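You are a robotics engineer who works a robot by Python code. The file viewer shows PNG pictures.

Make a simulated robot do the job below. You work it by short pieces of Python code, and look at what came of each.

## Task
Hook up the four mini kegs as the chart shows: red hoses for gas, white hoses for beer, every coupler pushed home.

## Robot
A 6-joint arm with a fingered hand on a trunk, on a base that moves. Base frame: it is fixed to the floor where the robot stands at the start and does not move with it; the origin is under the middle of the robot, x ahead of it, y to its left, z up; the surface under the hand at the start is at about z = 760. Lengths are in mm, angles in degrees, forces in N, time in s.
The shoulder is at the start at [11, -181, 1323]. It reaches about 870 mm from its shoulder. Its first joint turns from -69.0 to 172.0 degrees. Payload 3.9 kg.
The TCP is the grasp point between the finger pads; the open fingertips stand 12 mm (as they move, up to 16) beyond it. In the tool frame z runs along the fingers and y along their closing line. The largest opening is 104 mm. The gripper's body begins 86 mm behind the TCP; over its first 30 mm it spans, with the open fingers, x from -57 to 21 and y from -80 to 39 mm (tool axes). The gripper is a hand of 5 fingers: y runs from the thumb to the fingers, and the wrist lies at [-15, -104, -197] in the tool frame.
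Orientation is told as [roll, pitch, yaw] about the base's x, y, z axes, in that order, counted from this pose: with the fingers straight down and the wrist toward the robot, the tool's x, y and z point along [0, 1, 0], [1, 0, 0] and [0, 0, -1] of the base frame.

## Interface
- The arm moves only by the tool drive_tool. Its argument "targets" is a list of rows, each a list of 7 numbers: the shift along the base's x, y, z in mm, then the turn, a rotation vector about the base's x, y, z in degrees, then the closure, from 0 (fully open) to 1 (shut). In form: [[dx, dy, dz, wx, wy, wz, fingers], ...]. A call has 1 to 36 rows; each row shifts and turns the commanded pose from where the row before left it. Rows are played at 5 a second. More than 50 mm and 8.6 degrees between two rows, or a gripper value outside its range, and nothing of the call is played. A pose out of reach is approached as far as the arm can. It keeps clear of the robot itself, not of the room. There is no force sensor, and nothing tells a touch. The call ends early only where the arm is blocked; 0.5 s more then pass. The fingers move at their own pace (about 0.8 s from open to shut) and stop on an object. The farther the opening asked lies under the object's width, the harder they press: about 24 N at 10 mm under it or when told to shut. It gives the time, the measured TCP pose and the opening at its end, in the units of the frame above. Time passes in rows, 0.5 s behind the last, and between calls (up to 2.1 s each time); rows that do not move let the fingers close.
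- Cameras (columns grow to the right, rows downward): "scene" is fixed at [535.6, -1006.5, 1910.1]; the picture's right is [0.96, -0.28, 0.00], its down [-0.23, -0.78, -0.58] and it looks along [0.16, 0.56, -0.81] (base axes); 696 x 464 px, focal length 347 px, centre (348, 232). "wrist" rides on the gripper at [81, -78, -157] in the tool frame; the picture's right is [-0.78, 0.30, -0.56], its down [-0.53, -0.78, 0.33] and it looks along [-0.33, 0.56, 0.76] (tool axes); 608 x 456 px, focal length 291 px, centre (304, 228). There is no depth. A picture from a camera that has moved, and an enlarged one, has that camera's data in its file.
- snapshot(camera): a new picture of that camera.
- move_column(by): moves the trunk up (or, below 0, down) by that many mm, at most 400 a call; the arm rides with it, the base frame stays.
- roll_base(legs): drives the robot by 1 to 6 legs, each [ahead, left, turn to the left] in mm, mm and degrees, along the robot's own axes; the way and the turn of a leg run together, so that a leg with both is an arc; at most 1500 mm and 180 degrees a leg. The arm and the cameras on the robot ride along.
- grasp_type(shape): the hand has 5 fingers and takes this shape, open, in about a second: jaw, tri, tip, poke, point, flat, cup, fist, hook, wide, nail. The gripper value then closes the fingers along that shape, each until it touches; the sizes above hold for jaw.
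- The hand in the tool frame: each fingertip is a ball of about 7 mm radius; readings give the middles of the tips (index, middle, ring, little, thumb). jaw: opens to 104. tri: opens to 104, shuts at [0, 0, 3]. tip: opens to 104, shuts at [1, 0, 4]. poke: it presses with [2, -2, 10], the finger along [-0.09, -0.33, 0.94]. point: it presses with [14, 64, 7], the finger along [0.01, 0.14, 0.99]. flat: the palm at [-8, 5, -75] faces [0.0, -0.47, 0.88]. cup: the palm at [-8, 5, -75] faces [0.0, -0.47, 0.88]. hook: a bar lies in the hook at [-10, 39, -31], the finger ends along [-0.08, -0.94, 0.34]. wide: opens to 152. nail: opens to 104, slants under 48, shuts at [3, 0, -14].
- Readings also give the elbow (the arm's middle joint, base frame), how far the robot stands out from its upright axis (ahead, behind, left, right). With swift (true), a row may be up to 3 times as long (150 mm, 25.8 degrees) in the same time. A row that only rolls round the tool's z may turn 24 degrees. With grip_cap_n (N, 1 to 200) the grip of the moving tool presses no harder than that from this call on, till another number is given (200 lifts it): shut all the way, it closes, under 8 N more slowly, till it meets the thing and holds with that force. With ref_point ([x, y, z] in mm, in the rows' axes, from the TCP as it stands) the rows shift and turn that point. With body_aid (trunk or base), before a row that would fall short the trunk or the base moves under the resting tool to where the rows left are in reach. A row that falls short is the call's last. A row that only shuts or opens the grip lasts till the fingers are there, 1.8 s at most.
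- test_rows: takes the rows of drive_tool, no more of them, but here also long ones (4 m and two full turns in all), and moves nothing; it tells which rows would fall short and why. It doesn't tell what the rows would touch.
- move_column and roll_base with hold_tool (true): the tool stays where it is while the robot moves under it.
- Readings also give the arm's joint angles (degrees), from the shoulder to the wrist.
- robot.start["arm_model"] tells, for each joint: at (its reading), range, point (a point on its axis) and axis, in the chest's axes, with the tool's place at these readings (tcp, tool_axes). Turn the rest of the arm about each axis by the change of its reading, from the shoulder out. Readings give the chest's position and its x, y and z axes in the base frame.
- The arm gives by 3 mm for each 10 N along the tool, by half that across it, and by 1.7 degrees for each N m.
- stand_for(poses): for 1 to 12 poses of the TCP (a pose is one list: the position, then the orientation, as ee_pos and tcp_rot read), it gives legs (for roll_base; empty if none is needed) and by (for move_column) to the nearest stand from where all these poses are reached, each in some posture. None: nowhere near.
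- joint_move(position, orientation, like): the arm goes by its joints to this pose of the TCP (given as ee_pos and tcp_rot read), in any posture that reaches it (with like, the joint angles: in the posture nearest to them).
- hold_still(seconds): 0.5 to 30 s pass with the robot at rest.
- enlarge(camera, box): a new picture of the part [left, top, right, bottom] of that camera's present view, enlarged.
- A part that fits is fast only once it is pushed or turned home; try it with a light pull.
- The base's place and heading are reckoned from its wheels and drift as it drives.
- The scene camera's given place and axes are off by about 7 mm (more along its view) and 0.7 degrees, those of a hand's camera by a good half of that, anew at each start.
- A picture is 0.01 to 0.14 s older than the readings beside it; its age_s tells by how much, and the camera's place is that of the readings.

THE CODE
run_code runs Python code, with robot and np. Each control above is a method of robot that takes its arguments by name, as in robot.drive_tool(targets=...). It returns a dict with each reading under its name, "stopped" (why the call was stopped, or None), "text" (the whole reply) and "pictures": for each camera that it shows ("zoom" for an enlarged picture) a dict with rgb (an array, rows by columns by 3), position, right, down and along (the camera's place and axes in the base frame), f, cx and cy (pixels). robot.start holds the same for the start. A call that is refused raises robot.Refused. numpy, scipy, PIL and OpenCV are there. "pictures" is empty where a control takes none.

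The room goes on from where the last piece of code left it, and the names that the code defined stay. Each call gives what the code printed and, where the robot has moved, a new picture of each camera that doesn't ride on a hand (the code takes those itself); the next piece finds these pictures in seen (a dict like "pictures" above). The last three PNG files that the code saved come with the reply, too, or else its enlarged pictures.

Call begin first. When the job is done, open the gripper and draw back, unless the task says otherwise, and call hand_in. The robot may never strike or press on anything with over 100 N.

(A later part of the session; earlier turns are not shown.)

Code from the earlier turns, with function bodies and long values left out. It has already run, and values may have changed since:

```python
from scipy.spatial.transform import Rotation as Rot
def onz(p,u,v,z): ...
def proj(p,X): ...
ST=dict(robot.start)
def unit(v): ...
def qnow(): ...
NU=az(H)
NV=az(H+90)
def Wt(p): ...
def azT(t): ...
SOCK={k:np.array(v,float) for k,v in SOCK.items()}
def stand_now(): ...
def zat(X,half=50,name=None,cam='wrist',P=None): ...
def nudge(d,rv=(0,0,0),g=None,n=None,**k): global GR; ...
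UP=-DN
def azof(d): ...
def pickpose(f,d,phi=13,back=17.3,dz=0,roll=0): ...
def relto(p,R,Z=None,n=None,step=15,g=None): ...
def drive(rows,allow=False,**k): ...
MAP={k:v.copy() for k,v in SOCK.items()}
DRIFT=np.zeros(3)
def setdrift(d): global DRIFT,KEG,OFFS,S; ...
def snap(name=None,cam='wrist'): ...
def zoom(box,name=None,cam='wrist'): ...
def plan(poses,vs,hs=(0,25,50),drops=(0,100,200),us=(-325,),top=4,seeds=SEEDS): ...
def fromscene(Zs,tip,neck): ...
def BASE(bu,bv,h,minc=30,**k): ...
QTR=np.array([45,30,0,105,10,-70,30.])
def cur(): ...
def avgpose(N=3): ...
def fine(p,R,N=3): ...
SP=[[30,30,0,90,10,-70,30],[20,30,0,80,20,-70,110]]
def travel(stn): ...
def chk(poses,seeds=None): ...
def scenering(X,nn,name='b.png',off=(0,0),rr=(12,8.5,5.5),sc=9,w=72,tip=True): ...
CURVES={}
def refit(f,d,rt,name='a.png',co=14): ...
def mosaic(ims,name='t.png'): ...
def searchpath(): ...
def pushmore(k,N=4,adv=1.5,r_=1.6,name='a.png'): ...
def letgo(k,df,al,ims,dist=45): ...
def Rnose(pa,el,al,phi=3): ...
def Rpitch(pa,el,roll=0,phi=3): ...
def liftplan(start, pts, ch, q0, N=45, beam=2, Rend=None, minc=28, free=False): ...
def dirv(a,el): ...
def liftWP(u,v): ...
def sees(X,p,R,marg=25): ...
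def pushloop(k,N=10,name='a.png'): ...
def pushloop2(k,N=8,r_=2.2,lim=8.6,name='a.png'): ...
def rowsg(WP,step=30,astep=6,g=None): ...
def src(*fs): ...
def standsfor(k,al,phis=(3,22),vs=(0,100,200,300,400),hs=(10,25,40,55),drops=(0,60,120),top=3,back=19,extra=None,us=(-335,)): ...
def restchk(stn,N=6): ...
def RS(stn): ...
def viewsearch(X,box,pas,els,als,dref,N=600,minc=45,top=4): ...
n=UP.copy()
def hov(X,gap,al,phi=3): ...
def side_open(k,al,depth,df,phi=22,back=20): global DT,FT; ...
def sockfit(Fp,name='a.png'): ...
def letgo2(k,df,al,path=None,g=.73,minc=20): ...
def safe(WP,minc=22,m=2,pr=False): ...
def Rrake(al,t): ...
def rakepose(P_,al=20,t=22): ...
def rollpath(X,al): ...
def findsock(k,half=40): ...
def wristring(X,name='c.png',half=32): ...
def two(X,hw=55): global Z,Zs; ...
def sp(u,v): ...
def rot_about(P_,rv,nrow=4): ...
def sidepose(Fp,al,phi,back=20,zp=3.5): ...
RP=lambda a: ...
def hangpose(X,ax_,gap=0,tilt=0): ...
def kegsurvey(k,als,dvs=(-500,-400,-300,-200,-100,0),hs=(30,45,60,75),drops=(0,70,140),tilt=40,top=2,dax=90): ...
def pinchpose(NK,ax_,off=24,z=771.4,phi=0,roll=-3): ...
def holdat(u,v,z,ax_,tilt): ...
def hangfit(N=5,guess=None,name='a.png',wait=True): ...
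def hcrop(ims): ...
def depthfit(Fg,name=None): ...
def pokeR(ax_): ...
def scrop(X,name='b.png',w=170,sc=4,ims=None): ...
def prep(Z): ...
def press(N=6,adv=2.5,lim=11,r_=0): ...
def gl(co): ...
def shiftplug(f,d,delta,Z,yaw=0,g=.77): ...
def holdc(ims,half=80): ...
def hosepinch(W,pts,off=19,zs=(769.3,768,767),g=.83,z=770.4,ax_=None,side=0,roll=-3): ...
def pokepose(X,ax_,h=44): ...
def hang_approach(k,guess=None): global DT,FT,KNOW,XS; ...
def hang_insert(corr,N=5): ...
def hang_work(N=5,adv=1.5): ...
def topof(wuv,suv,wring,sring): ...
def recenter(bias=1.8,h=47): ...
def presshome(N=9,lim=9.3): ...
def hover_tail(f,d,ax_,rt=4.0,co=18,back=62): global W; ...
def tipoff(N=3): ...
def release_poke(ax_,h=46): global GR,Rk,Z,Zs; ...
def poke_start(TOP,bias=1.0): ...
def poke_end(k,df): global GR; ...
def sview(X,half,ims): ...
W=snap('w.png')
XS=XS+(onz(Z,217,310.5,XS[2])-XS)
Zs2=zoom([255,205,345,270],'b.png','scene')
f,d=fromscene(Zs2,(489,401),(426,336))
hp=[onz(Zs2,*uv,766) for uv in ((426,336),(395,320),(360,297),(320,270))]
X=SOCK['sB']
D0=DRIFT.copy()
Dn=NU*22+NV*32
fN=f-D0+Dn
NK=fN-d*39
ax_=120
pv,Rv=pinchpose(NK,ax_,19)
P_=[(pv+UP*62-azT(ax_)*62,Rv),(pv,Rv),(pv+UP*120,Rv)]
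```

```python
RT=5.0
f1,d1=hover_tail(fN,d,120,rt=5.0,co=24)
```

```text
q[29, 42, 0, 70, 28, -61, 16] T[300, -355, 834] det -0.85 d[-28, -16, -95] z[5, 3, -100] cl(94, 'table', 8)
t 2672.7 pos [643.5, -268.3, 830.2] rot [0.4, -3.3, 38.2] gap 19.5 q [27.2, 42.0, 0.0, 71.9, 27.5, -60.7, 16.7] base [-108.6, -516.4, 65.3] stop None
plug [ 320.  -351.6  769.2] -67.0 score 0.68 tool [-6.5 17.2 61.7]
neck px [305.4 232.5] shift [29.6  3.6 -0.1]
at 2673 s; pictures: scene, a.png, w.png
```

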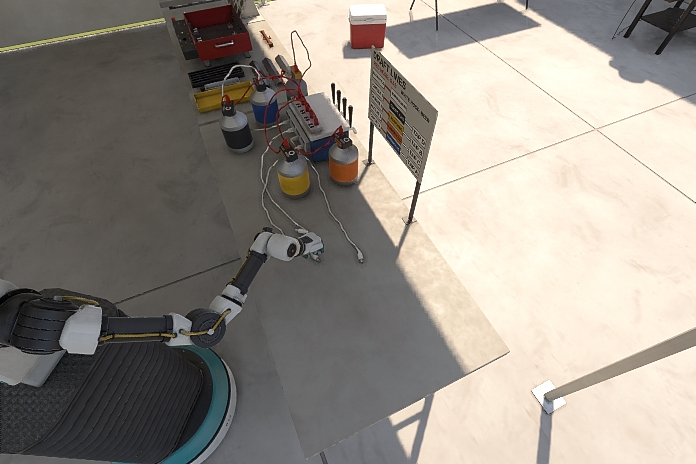

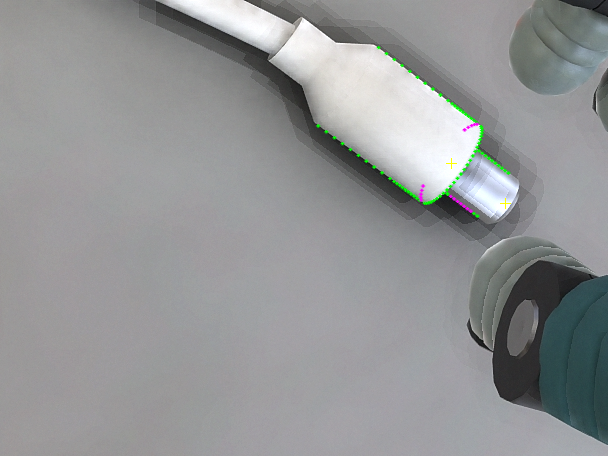

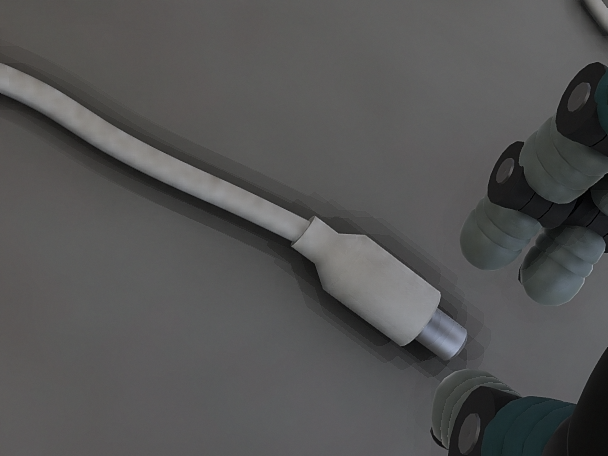

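```python
setdrift(Dn+(f1-fN)*[1,1,0]);print(Wt(DRIFT+NU*300.7))
hosepinch(W,[(304,232),(215,190),(125,148)],off=21,z=770)
```

```text
[51.6 35.6  0. ]
[array([ 304.4, -315.4,  769.3]), array([ 290.5, -294.8,  768. ]), array([ 277.2, -275.5,  767. ])] 124.4
   (array([ 38.,  31.,   0.,  52.,  22., -51.,   5.]), 27, (150, 'table', 15), [(30, 'table', 8), (236, 'kegl', 15)])
  fine [-0.  -0.1 -3.2] [-0.2 -0.2 -0.1]
z 773.8634277510575
[[8.9, 3.6, 3.5], [-9.1, 6.3, 5.5], [-24.7, -7.9, -56.7], [-37.2, -8.1, -62.7], [0.5, -11.8, 5.1]]
[[7.4, -1.7, 2.7], [-5.9, 5.3, 6.2], [-25.3, -4.6, -65.2], [-37.4, -5.1, -71.0], [0.5, -11.4, 4.1]]
at 2681 s; pictures: scene, a.png
```

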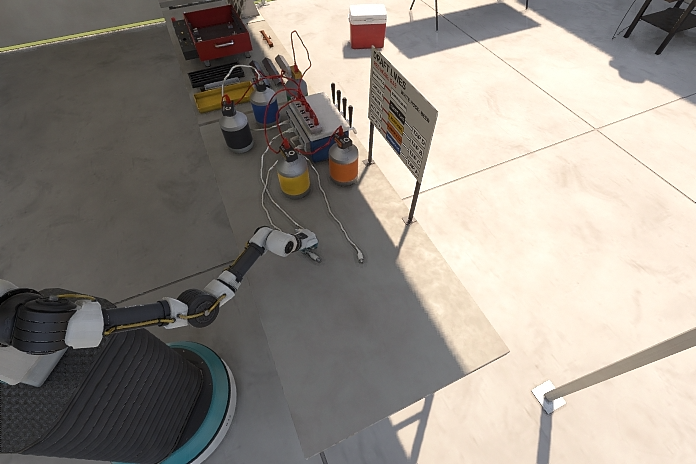

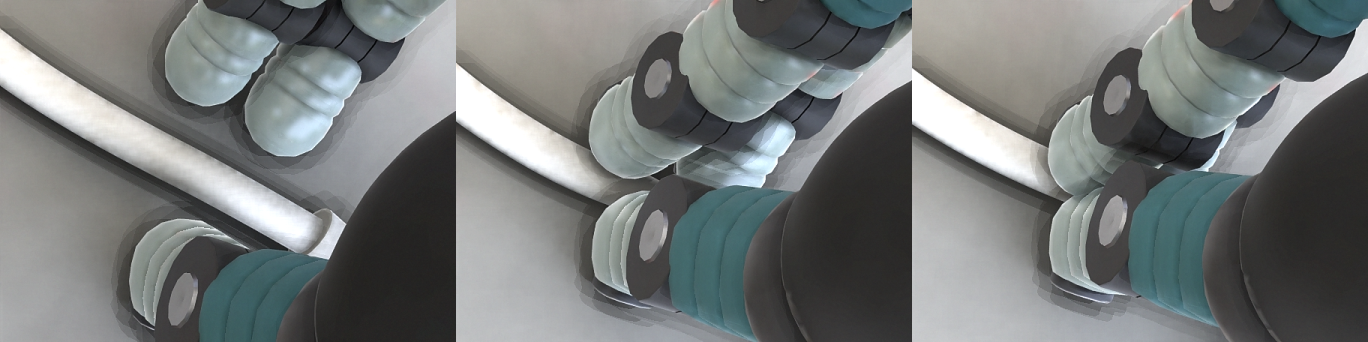

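```python
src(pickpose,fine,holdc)
nudge([0,0,0],g=.83,n=3);nudge(UP*25,n=3);nudge([0,0,0],n=2)
p,R=cur();W2=zat(f1-d1*55,90,'w.png');print(R.round(3),ST['fingertips'])
```

```text
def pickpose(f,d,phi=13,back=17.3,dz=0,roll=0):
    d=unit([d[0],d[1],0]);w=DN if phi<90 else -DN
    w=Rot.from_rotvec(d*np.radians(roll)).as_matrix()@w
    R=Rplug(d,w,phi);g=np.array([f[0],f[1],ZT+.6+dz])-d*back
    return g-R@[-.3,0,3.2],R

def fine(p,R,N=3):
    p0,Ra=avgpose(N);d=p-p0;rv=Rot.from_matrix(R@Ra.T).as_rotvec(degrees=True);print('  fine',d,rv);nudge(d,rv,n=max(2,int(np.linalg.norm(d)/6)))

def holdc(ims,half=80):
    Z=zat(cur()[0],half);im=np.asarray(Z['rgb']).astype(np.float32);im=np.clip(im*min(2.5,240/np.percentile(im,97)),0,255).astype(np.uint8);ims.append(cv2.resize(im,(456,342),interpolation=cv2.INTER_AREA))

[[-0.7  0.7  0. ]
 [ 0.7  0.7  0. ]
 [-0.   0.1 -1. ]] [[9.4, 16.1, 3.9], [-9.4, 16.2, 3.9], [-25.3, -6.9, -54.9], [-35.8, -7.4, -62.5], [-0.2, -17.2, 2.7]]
at 2684 s; pictures: scene, w.png
```

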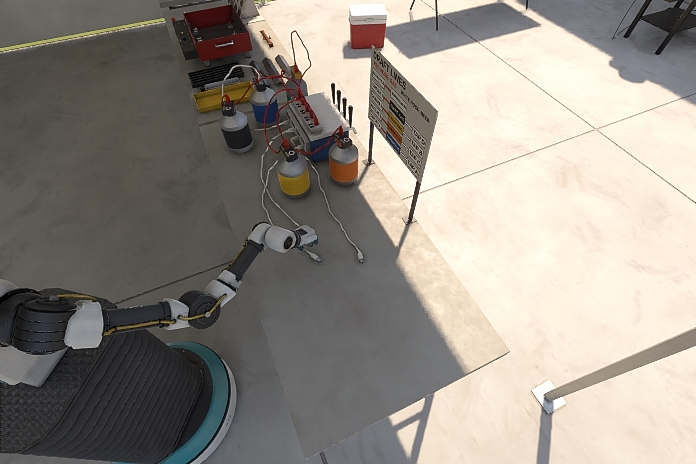

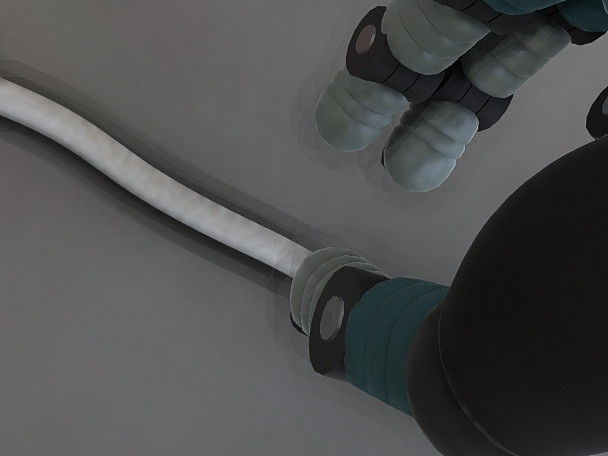

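```python
def Rpinch(a_,pitch=3,roll=2):
    R=Rrake(a_-90,0)
    R=Rot.from_rotvec(R[:,1]*np.radians(-pitch)).as_matrix()@R
    R=Rot.from_rotvec(R[:,0]*np.radians(roll)).as_matrix()@R
    return R
Rq=Rpinch(124.4);print(Rq[2].round(3))
p,R=cur();pv,Rv=pinchpose(f1-d1*39,120,19);pv=pv+UP*62-azT(120)*62
relto(pv,Rv,step=20,g=.8);nudge([0,0,0],n=2)
f1,d1,Z=refit(f1,d1,5.0,'a.png',co=10);W=zat(f1-d1*40,100,'w.png');print('neck px',proj(W,f1-d1*39))
```

```text
[-0.1 -0.  -1. ]
plug [ 322.  -352.5  769.3] -60.2 score 0.64 tool [ 2.8 -8.8 61.6]
neck px [308.1 239.4]
at 2686 s; pictures: scene, a.png, w.png
```

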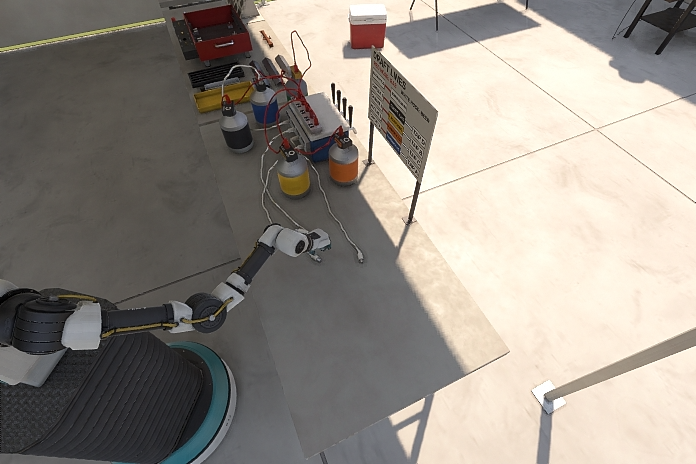

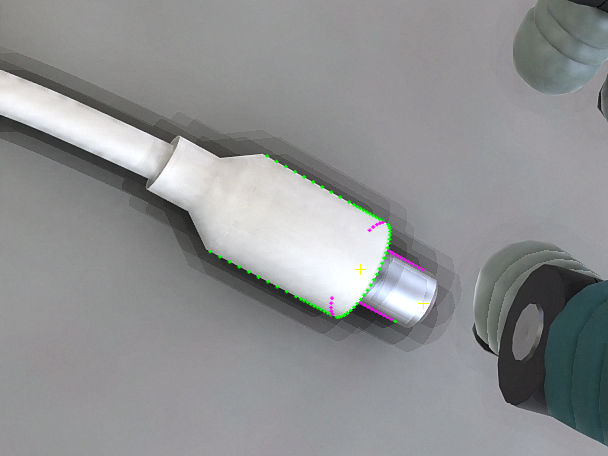

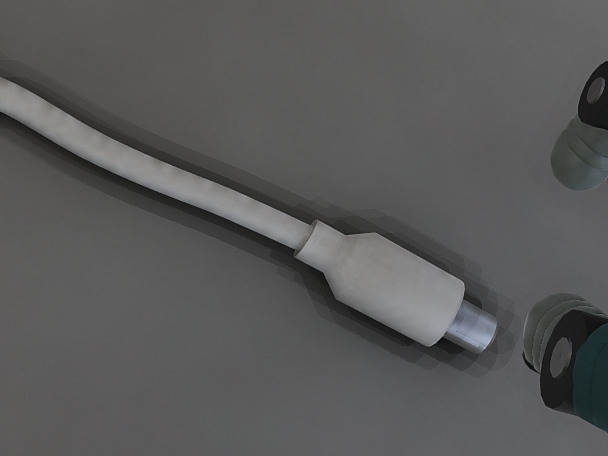

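```python
def hosepinch2(W,pts,off=19,zs=(769.3,767.5,766),g=.83,z=771,pitch=3,roll=2,side=0,ax_=None):
    hp_=[onz(W,u,v,z_) for (u,v),z_ in zip(pts,zs)];a_=azof(hp_[2]-hp_[0]) if ax_ is None else ax_;print([Wt(h).round(1) for h in hp_],a_)
    c=hp_[0]+unit((hp_[1]-hp_[0])*[1,1,0])*off;Rp=Rpinch(a_,pitch,roll);pp=c-Rp@np.array([0,-1.5,3.5]);pp[2]=z;pp=pp+Rp[:,1]*[1,1,0]*side;chk([(pp,Rp)]);print('z comps',[round(float(x),3) for x in Rp[2]])
    relto(pp+UP*22,Rp,W,step=20,g=g);relto(pp+UP*6,Rp,step=8);fine(pp+UP*5,Rp,N=3);ims=[];nudge(-UP*5,n=3);print('z',avgpose(2)[0][2]);holdc(ims,55)
    nudge([0,0,0],g=1.,grip_cap_n=5);print(ST['fingertips']);holdc(ims,55);mosaic(ims,'a.png')
hosepinch2(W,[(306,240),(215,197),(125,160)],off=18.5,z=771)
```

```text
[array([ 302.1, -318.5,  769.3]), array([ 290.3, -299. ,  767.5]), array([ 278.6, -282.1,  766. ])] 122.9
   (array([ 43.,  30.,   0.,  46.,  17., -55.,   5.]), 21, (158, 'table', 15), [(33, 'table', 9), (236, 'kegl', 15)])
z comps [-0.052, -0.035, -0.998]
  fine [-0.3  1.8 -0. ] [-0.3 -0.2  0.1]
z 772.6805014037382
[[9.6, 5.3, 5.1], [-8.5, 6.6, 6.3], [-25.3, -6.9, -54.9], [-35.8, -7.4, -62.5], [0.5, -11.5, 5.4]]
at 2694 s; pictures: scene, a.png
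```

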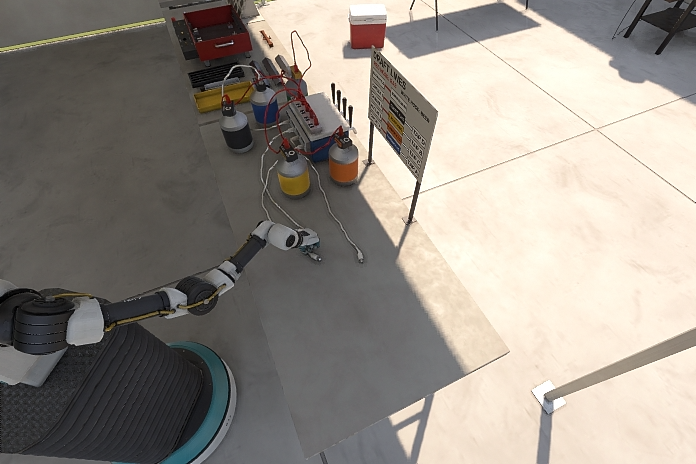

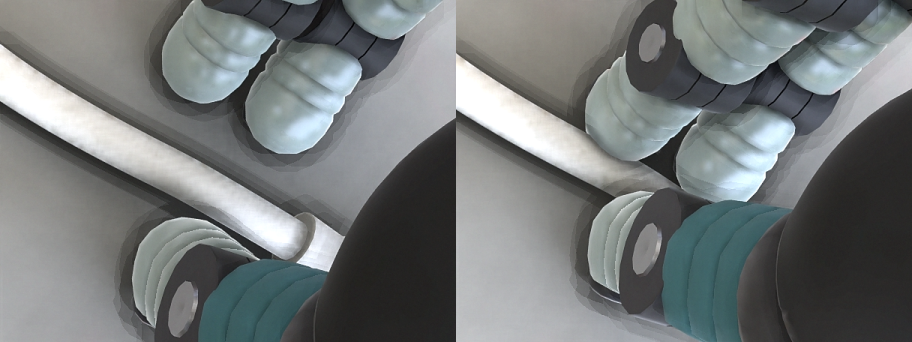

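```python
ims=[];nudge([0,0,3],n=3);print(ST['fingertips']);holdc(ims,45);nudge([0,0,4],n=4);print(ST['fingertips']);holdc(ims,45);mosaic(ims,'a.png');scrop(cur()[0])
```

```text
[[9.6, 5.3, 5.1], [-6.9, 4.2, 6.4], [-25.0, -5.3, -63.1], [-37.1, -6.6, -68.8], [0.5, -11.5, 5.4]]
[[9.6, 5.3, 5.1], [-6.9, 4.2, 6.4], [-25.0, -5.3, -63.1], [-37.1, -6.6, -68.8], [0.5, -11.5, 5.4]]
at 2696 s; pictures: scene, a.png, b.png
```

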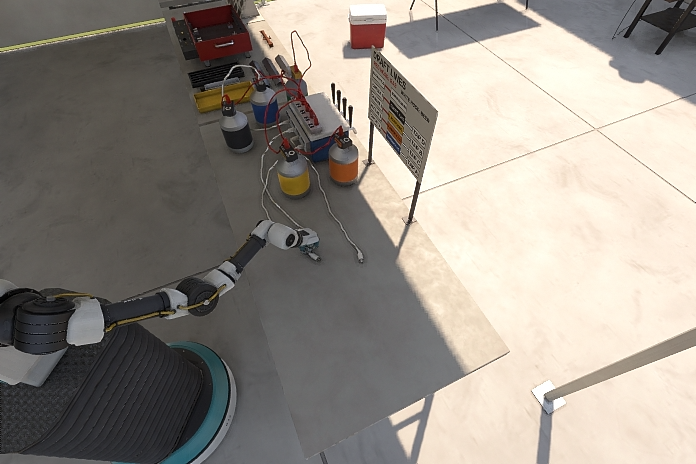

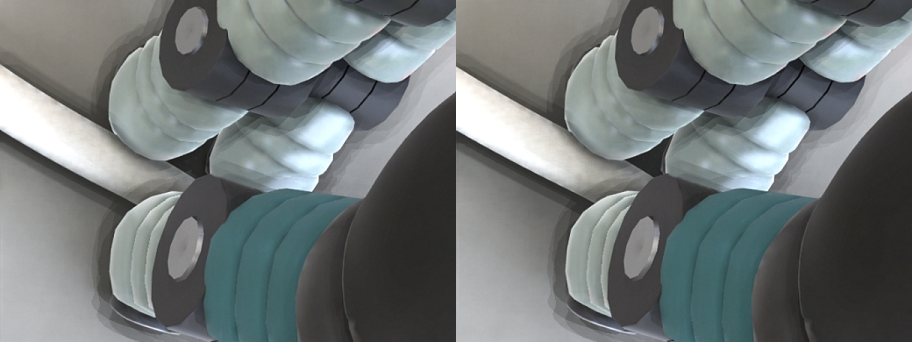

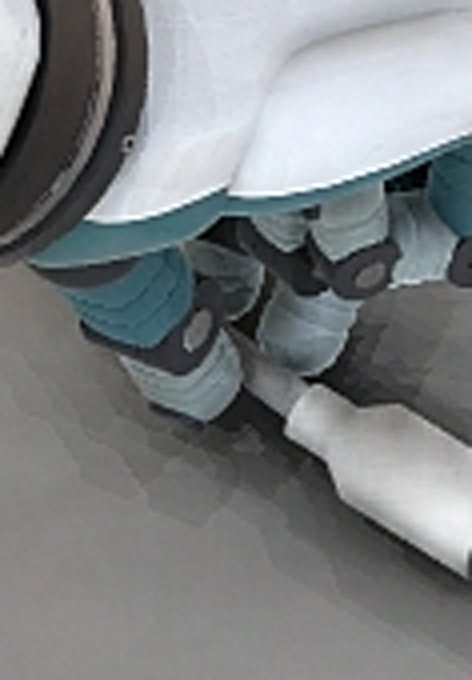

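```python
ims=[];nudge([0,0,0],n=3,grip_cap_n=9);print(ST['fingertips']);holdc(ims,45)
nudge(UP*25+azT(122)*5,n=5);print(ST['fingertips']);holdc(ims,45)
nudge(UP*40+azT(122)*15,n=6);print(ST['fingertips']);holdc(ims,45);mosaic(ims,'a.png');scrop(cur()[0]-UP*15)
```

```text
[[9.6, 6.3, 5.4], [-8.4, 6.5, 6.2], [-24.7, -4.1, -64.3], [-37.4, -4.5, -70.0], [0.5, -11.1, 4.4]]
[[9.6, 6.3, 5.4], [-8.4, 6.5, 6.2], [-25.4, -4.4, -64.9], [-37.4, -4.5, -70.0], [0.5, -11.1, 4.4]]
[[9.6, 6.3, 5.4], [-8.4, 6.5, 6.2], [-25.4, -4.4, -64.9], [-37.4, -4.5, -70.0], [0.5, -11.1, 4.4]]
at 2701 s; pictures: scene, a.png, b.png
```

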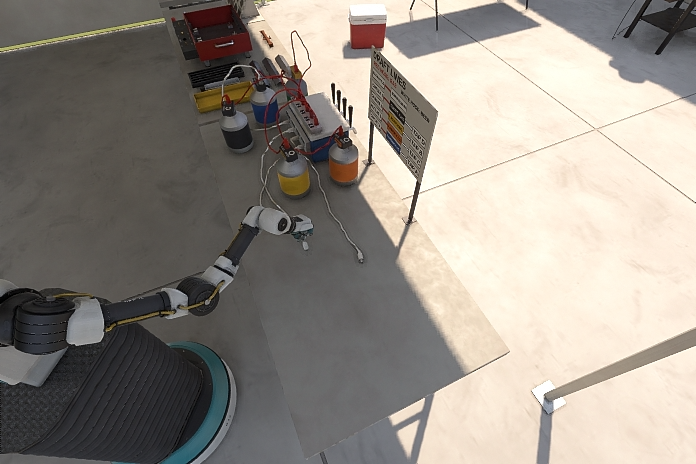

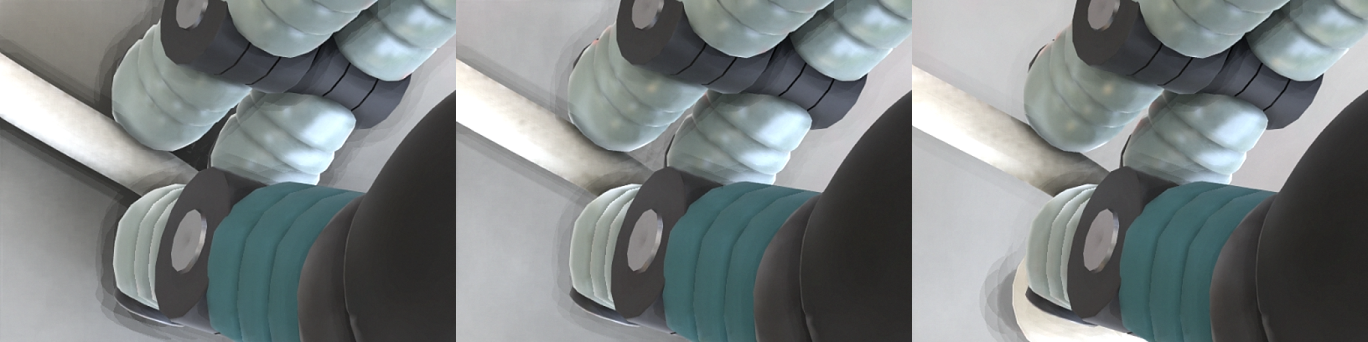

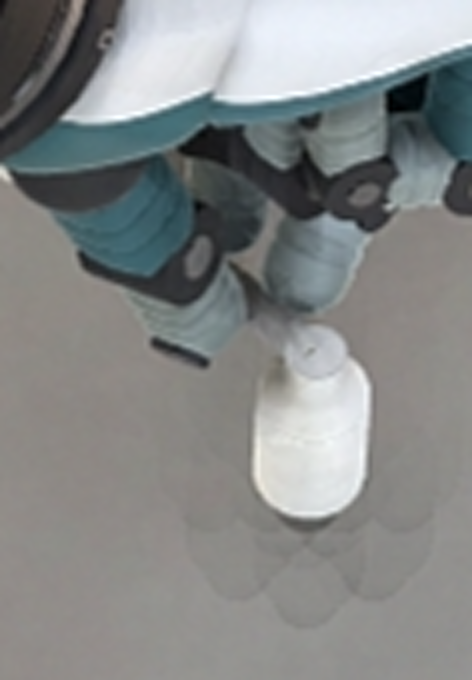

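```python
print(Wt(cur()[0]))
WP=[holdat(235,-235,940,128,8),holdat(175,-170,1040,138,18),holdat(150,-130,1090,145,22)]
safe(WP);drive(rowsg(WP,step=22,astep=4));print(ST['fingertips'],np.round(qnow()))
Zs=zoom([190,80,400,280],'s.png','scene')
```

```text
[ 281.9 -284.4  841.7]
path: arm (192, 'table', 9) hand (151, 'table', 8) score 24
[[9.6, 6.3, 5.4], [-8.4, 6.5, 6.2], [-25.4, -4.4, -64.9], [-37.4, -4.5, -70.0], [0.5, -11.1, 4.4]] [ 51.  18.   0.  98.  16. -85.   3.]
at 2708 s; pictures: scene, s.png
```

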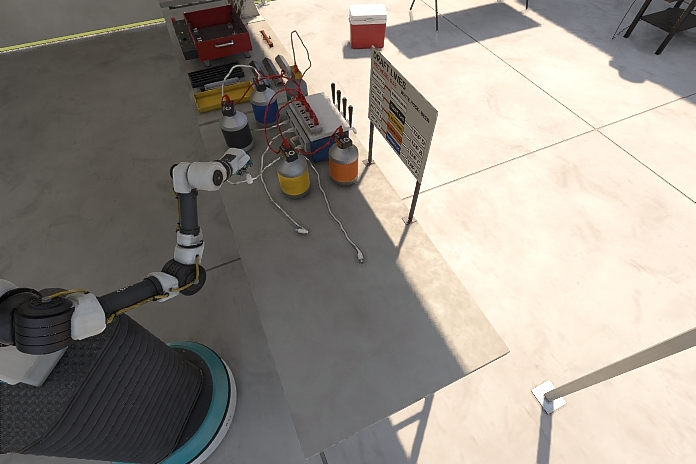

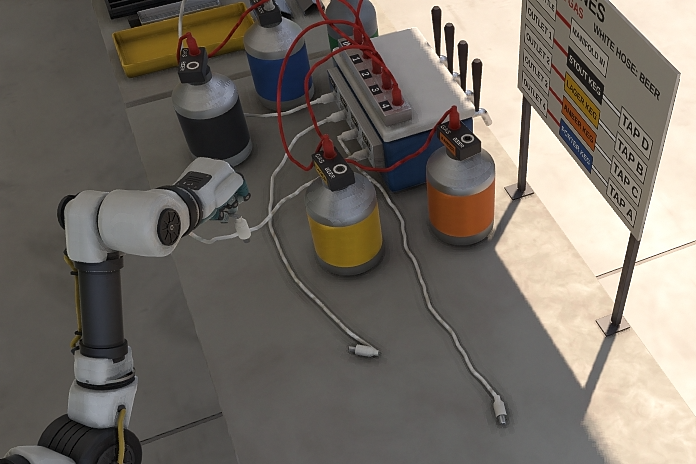

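```python
BASE(-490,-290,57);print(stand_now(),Wt(cur()[0]),ST['fingertips'][0])
Zs=zoom([190,70,340,220],'a.png','scene')
BASE(-490,-130,57);print(stand_now(),Wt(cur()[0]),ST['fingertips'][0])
Zs=zoom([190,70,340,220],'s.png','scene')
```

```text
stand (-501, -279, 57.1, 120.0) None
(-501, -279, 57.1, 120.0) [ 139.4   78.5 1091.6] [9.6, 6.3, 5.4]
stand (-487, -132, 57.3, 120.0) None
(-487, -132, 57.3, 120.0) [ 147.4  231.7 1091.5] [9.6, 6.3, 5.4]
at 2715 s; pictures: scene, a.png, s.png
```

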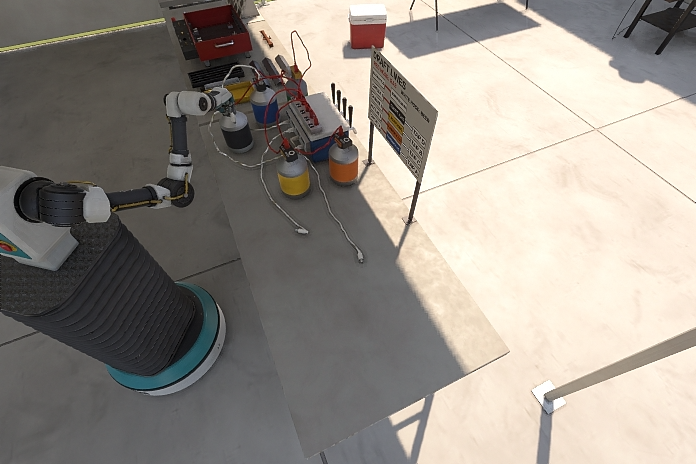

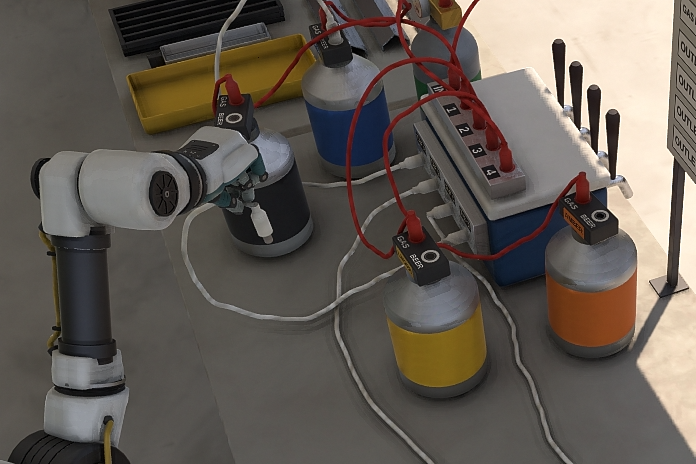

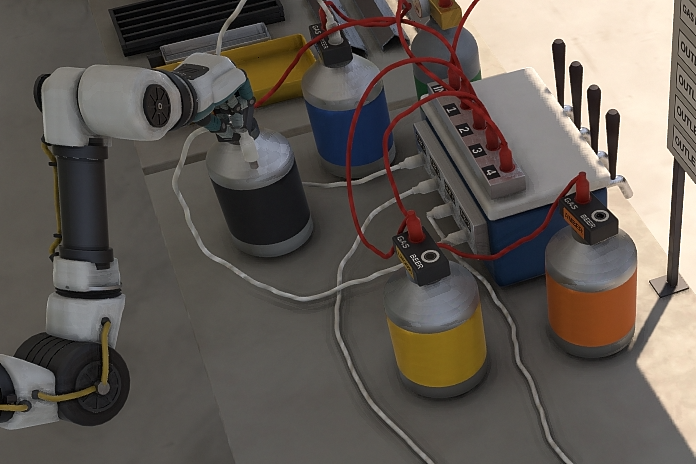

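```python
setdrift(NU*35+NV*36)
X=SOCK['sB'];print(Wt(X))
P_=[cur(),hangpose(X+UP*60,152,0,25),hangpose(X,152,-16,25),pokepose(X,152,37)]
o=plan(P_,vs=(-50,20,90,160),hs=(50,58,66),drops=(20,120),us=(-620,-560,-500),top=6,seeds=SP)
```

```text
[197.8 408.8 986.8]
   (22.9, 23, (189, 'kegs', 16), (-560, 90, 50, 120), [[28, 63, 107, 59, -63, 12], [62, 22, 73, 34, -73, -15], [54, 22, 73, 35, -65, -17], [64, 23, 59, 39, -70, -20]])
   (20.2, 20, (189, 'kegs', 17), (-560, 90, 50, 20), [[17, 54, 102, 52, -54, 6], [52, 20, 67, 36, -61, -21], [47, 19, 62, 39, -52, -26], [59, 21, 45, 42, -56, -30]])
   (15.8, 16, (187, 'kegs', 16), (-500, -50, 58, 120), [[37, 42, 111, 35, -81, 16], [65, 14, 68, 18, -68, -9], [57, 14, 68, 20, -61, -10], [65, 17, 57, 26, -65, -11]])
   (13.7, 14, (188, 'kegs', 16), (-500, -50, 58, 20), [[23, 37, 106, 29, -67, 13], [56, 13, 61, 20, -55, -12], [51, 12, 55, 22, -45, -15], [61, 15, 42, 29, -49, -19]])
   (11.8, 12, (188, 'kegs', 16), (-500, 90, 50, 20), [[4, 62, 116, 45, -48, 24], [43, 18, 85, 30, -66, -12], [37, 17, 80, 31, -57, -16], [44, 20, 71, 37, -63, -16]])
   (10.6, 11, (189, 'kegs', 16), (-560, 20, 50, 120), [[44, 39, 100, 42, -78, 3], [72, 13, 56, 26, -65, -19], [64, 13, 57, 28, -59, -21], [77, 16, 36, 33, -60, -25]])
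at 2715 s; pictures: none, as the robot has not moved
```

```python
BASE(-487,-25,57);print(stand_now(),Wt(cur()[0]),ST['fingertips'][0])
P_=[cur(),hangpose(X+UP*60,152,0,25),hangpose(X,152,-16,25),pokepose(X,152,37)]
o=plan(P_,vs=(60,130,200),hs=(50,58,66),drops=(20,120),us=(-620,-560),top=5,seeds=SP)
Zs=zoom([190,70,340,220],'s.png','scene')
```

```text
stand (-489, -22, 57.3, 120.0) None
(-489, -22, 57.3, 120.0) [ 148.1  341.6 1091.8] [9.6, 6.3, 5.4]
   (37.2, 37, (188, 'kegs', 16), (-560, 60, 58, 120), [[43, 42, 98, 38, -76, 7], [59, 31, 76, 36, -72, -10], [50, 31, 76, 38, -63, -11], [59, 32, 63, 42, -69, -15]])
   (35.9, 36, (189, 'kegs', 16), (-560, 200, 50, 20), [[17, 54, 102, 52, -54, 6], [37, 37, 85, 51, -62, -15], [32, 35, 80, 52, -54, -21], [41, 36, 68, 56, -62, -24]])
   (34.9, 35, (188, 'kegs', 16), (-560, 130, 50, 120), [[44, 39, 100, 42, -78, 3], [58, 27, 80, 39, -75, -13], [49, 28, 81, 41, -67, -15], [58, 29, 68, 44, -73, -18]])
   (31.1, 31, (189, 'kegs', 17), (-560, 130, 50, 20), [[31, 35, 95, 39, -65, -2], [47, 26, 75, 40, -63, -19], [42, 24, 70, 43, -54, -24], [52, 26, 56, 46, -60, -27]])
   (29.2, 29, (188, 'kegs', 16), (-560, 130, 58, 20), [[13, 58, 101, 46, -51, 16], [36, 40, 83, 47, -59, -9], [31, 38, 78, 48, -50, -14], [40, 39, 67, 53, -58, -19]])
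at 2722 s; pictures: scene, s.png
```

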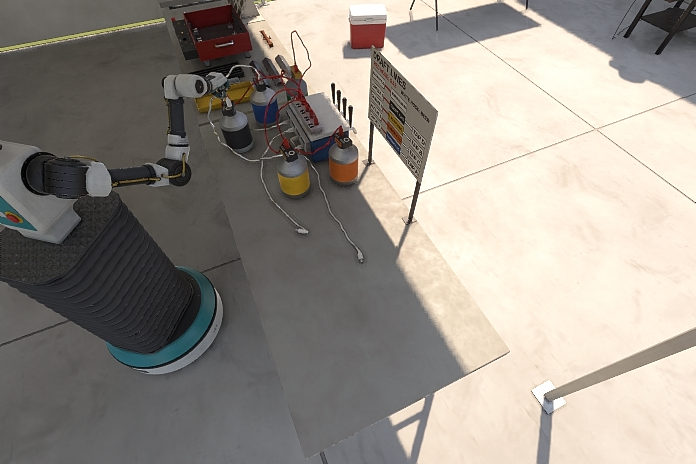

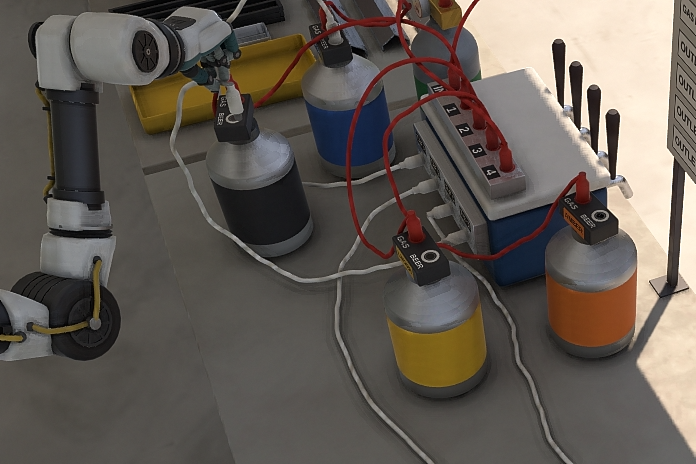

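```python
RS((-565,75,57,120));print(stand_now(),Wt(cur()[0]),ST['fingertips'][0])
Z=snap('w.png');print(proj(Z,SOCK['sB']),proj(Z,SOCK['sG']))
```

```text
restand path clearance (220, 'table', 18) score 30
at new stand (array([ 43.,  43.,   0.,  98.,  40., -75.,   7.]), 38, (132, 'plsG', 9))
stand (-568, 75, 57.1, 120.0) None
(-568, 75, 57.1, 120.0) [ 145.3  343.5 1092.2] [9.6, 6.3, 5.4]
[248.3 282.7] [246.8 251.4]
at 2728 s; pictures: scene, w.png
```

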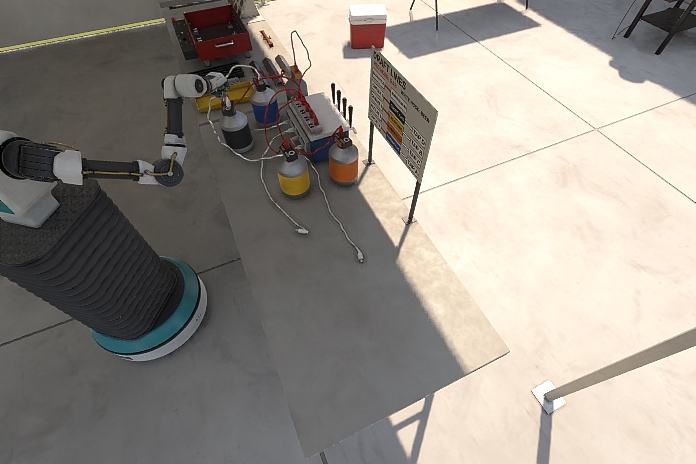

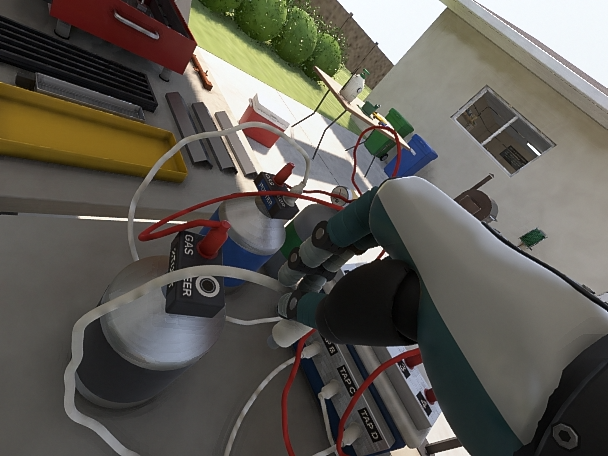

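```python
X=onz(Z,208,287,MAP['sB'][2]);print(Wt(X));d_=X-MAP['sB'];d_[2]=0;setdrift(d_);print(Wt(DRIFT+NU*300.7))
X=findsock('sB',half=34)
p,R=hangpose(X,152,0,25);WP=[(p+UP*55,R)];safe(WP);drive(rowsg(WP,step=14,astep=3));nudge([0,0,0],n=6);print(ST['fingertips'][0],np.round(qnow()))
Z=zat(X+UP*40,90,'w.png');Zs=zat(X+UP*20,70,'s.png',cam='scene')
```

```text
[151.2 406.1 986.8]
[-11.6  33.3   0. ]
socket sB [389.3 466.2 988.3] vs map [-0.5  0.2  1.5] z-based [0.4 1.1 0. ] inl 0.8 elev 50
z-based [151.7 407.2 986.8] size [150.7 406.3 988.3] best [151.4 406.9 987.3] inl 0.8
path: arm (232, 'table', 18) hand (100, 'plsG', 10) score 37
[9.3, 4.6, 5.0] [ 52.  30.   0.  89.  35. -76.  -4.]
at 2735 s; pictures: scene, c.png, w.png, s.png
```

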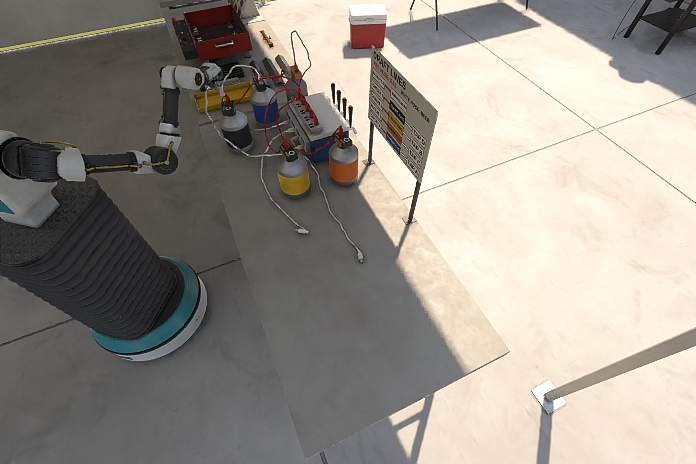

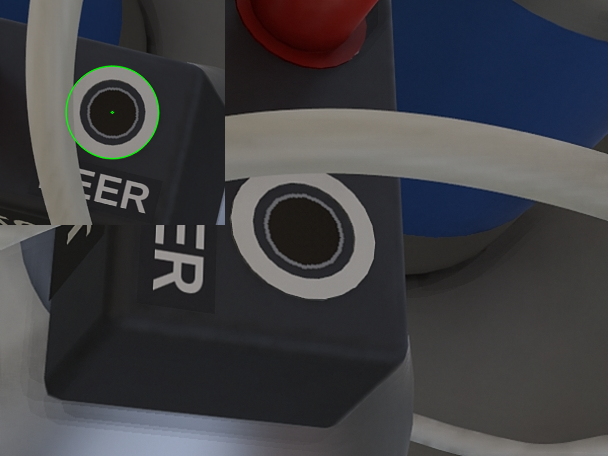

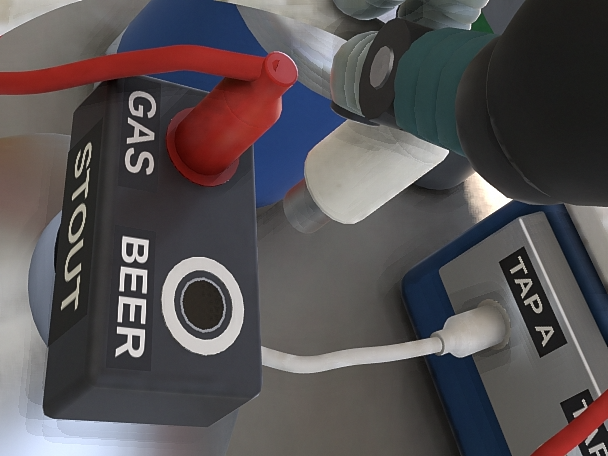

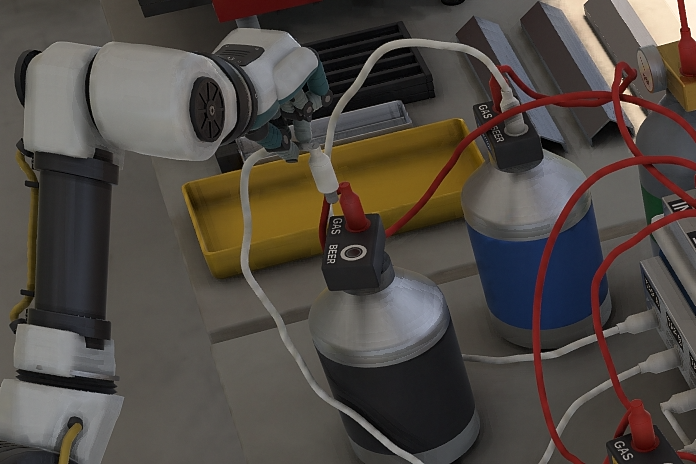

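```python
print(ST['fingertips'])
nudge(-UP*20,n=4)
hang_approach('sB')
```

```text
[[9.3, 4.6, 5.0], [-8.3, 5.2, 6.2], [-25.4, -4.4, -64.9], [-37.4, -4.5, -70.0], [0.5, -11.1, 4.4]]
socket sB [388.9 467.1 986.7] vs map [-1.   0.2 -0. ] z-based [-1.   0.2  0. ] inl 1.0 elev 51
z-based [150.6 407.5 986.8] size [150.3 407.4 987.2] best [150.5 407.5 986.9] inl 1.0
0.61 F tool [-18.5 -20.   41.6] neck tool [-18.4  -4.3   5.8] d [ 0.  0. -1.]
0.6 F tool [-18.7 -20.2  41.5] neck tool [-18.4  -4.3   5.9] d [ 0.  0. -1.]
0.6 F tool [-18.7 -20.2  41.5] neck tool [-18.2  -4.4   5.8] d [ 0.  0. -1.]
path: arm (204, 'kegs', 16) hand (55, 'plsG', 9) score 41
  fine [-0.2  0.8 -3.1] [-0.   0.   0.1]
px/mm u [ 7.1 -0.7] v [-2.3 -8.9] z [ 5.1 -3.9]
px per mm: u [11.9 -3.1] v [-2.8 -6.7] z [ -3.5 -10.6]
[9.3, 4.6, 5.0]
at 2750 s; pictures: scene, t.png, a.png, b.png
```

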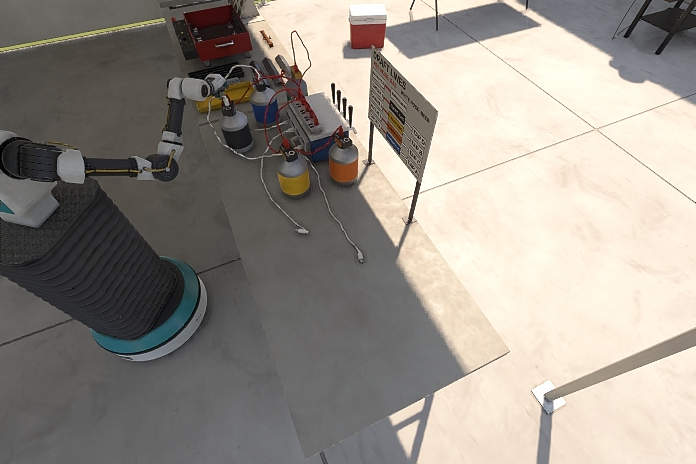

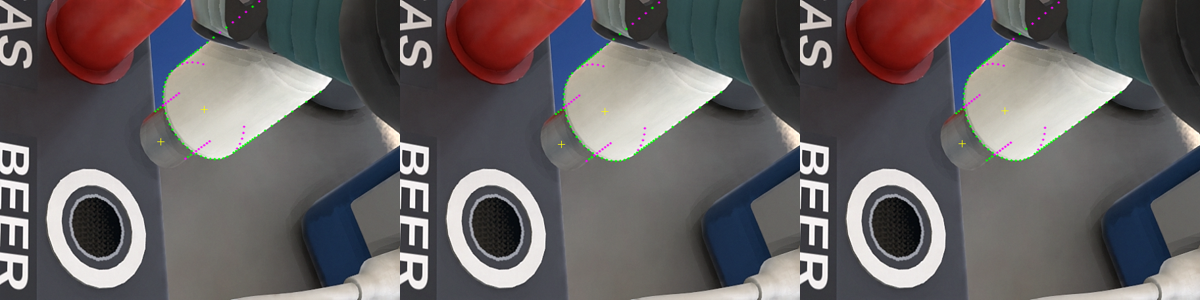

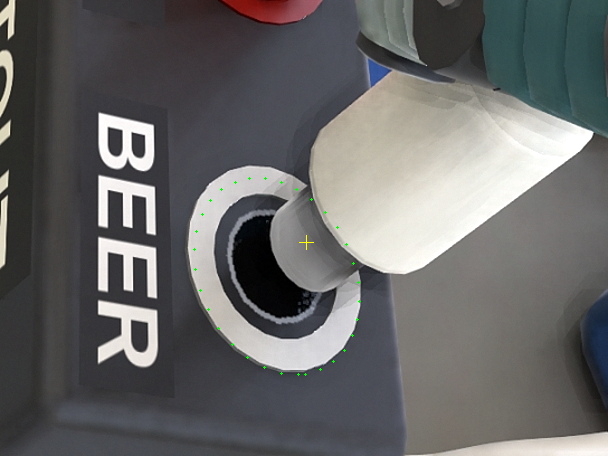

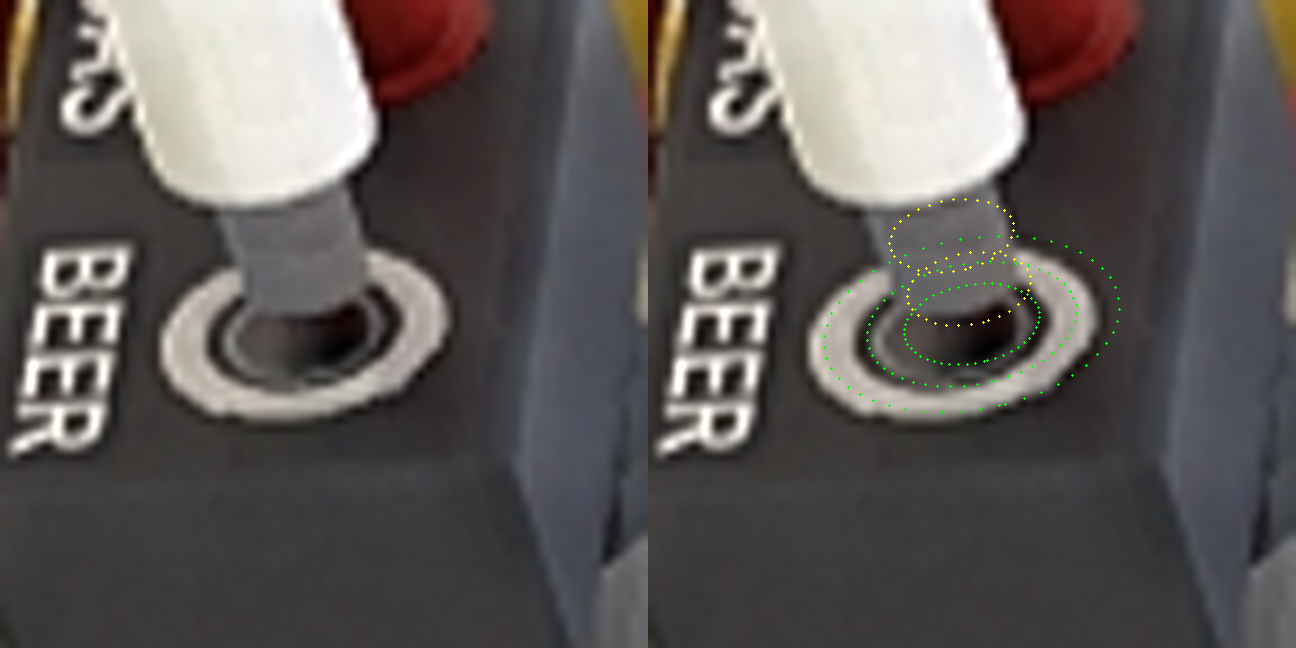

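```python
nudge(-NU*1.2-NV*.5,n=4);nudge([0,0,0],n=8)
o=tipoff();print(o)
Z=wristring(XS,'a.png',half=45);Zs=scenering(XS,n,'b.png')
```

```text
tip [1.5 0.1 1.1] neck [-1.8 -0.9 53.7] 0.53 0.84
  tip [1.5 0.1 1.1] neck [-1.9 -1.  53.7] 0.53 0.84
  tip [ 0.9 -0.2  1.2] neck [-1.5 -0.8 53.8] 0.54 0.83
[-1.7 -0.9  1.1]
px/mm u [ 7.  -0.6] v [-2.3 -8.7] z [ 5.1 -3.9]
px per mm: u [11.9 -3.1] v [-2.8 -6.7] z [ -3.5 -10.6]
at 2754 s; pictures: scene, a.png, b.png
```

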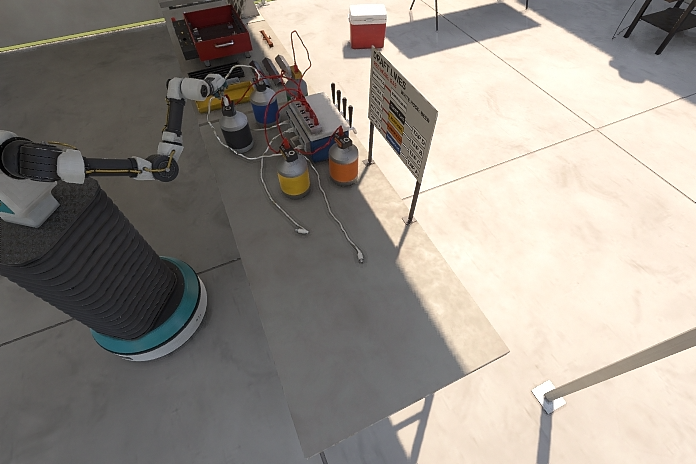

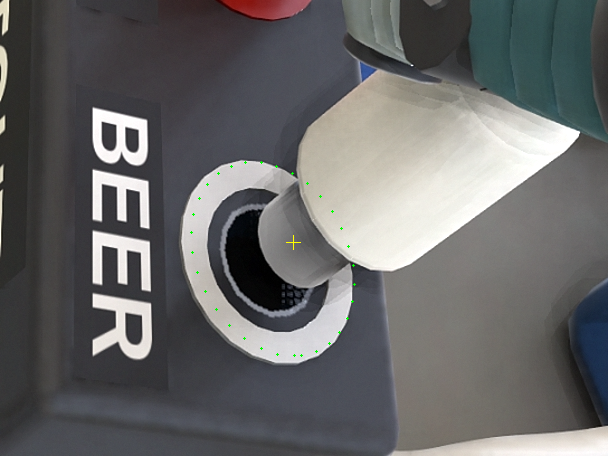

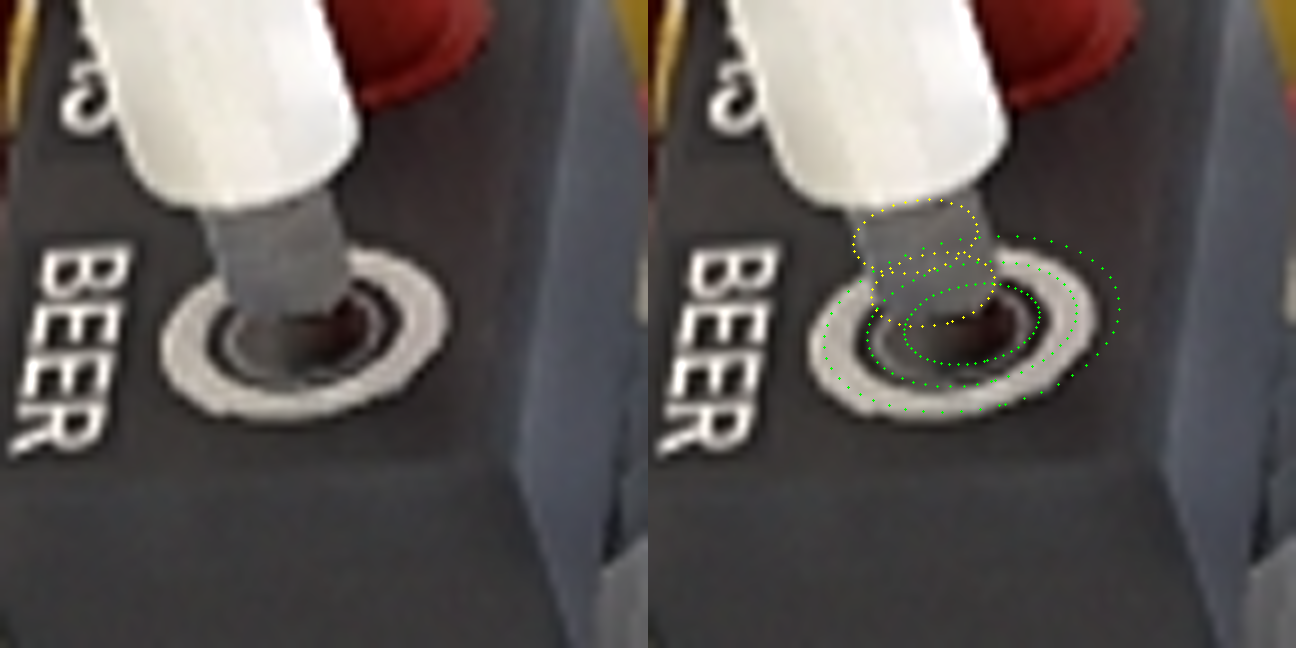

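```python
ims=[]
for dz in (5,4,3):
    nudge(-n*dz,n=4);hcrop(ims)
mosaic(ims,'a.png');scrop(XS+n*22,w=150)
```

```text
at 2758 s; pictures: scene, a.png, b.png
```

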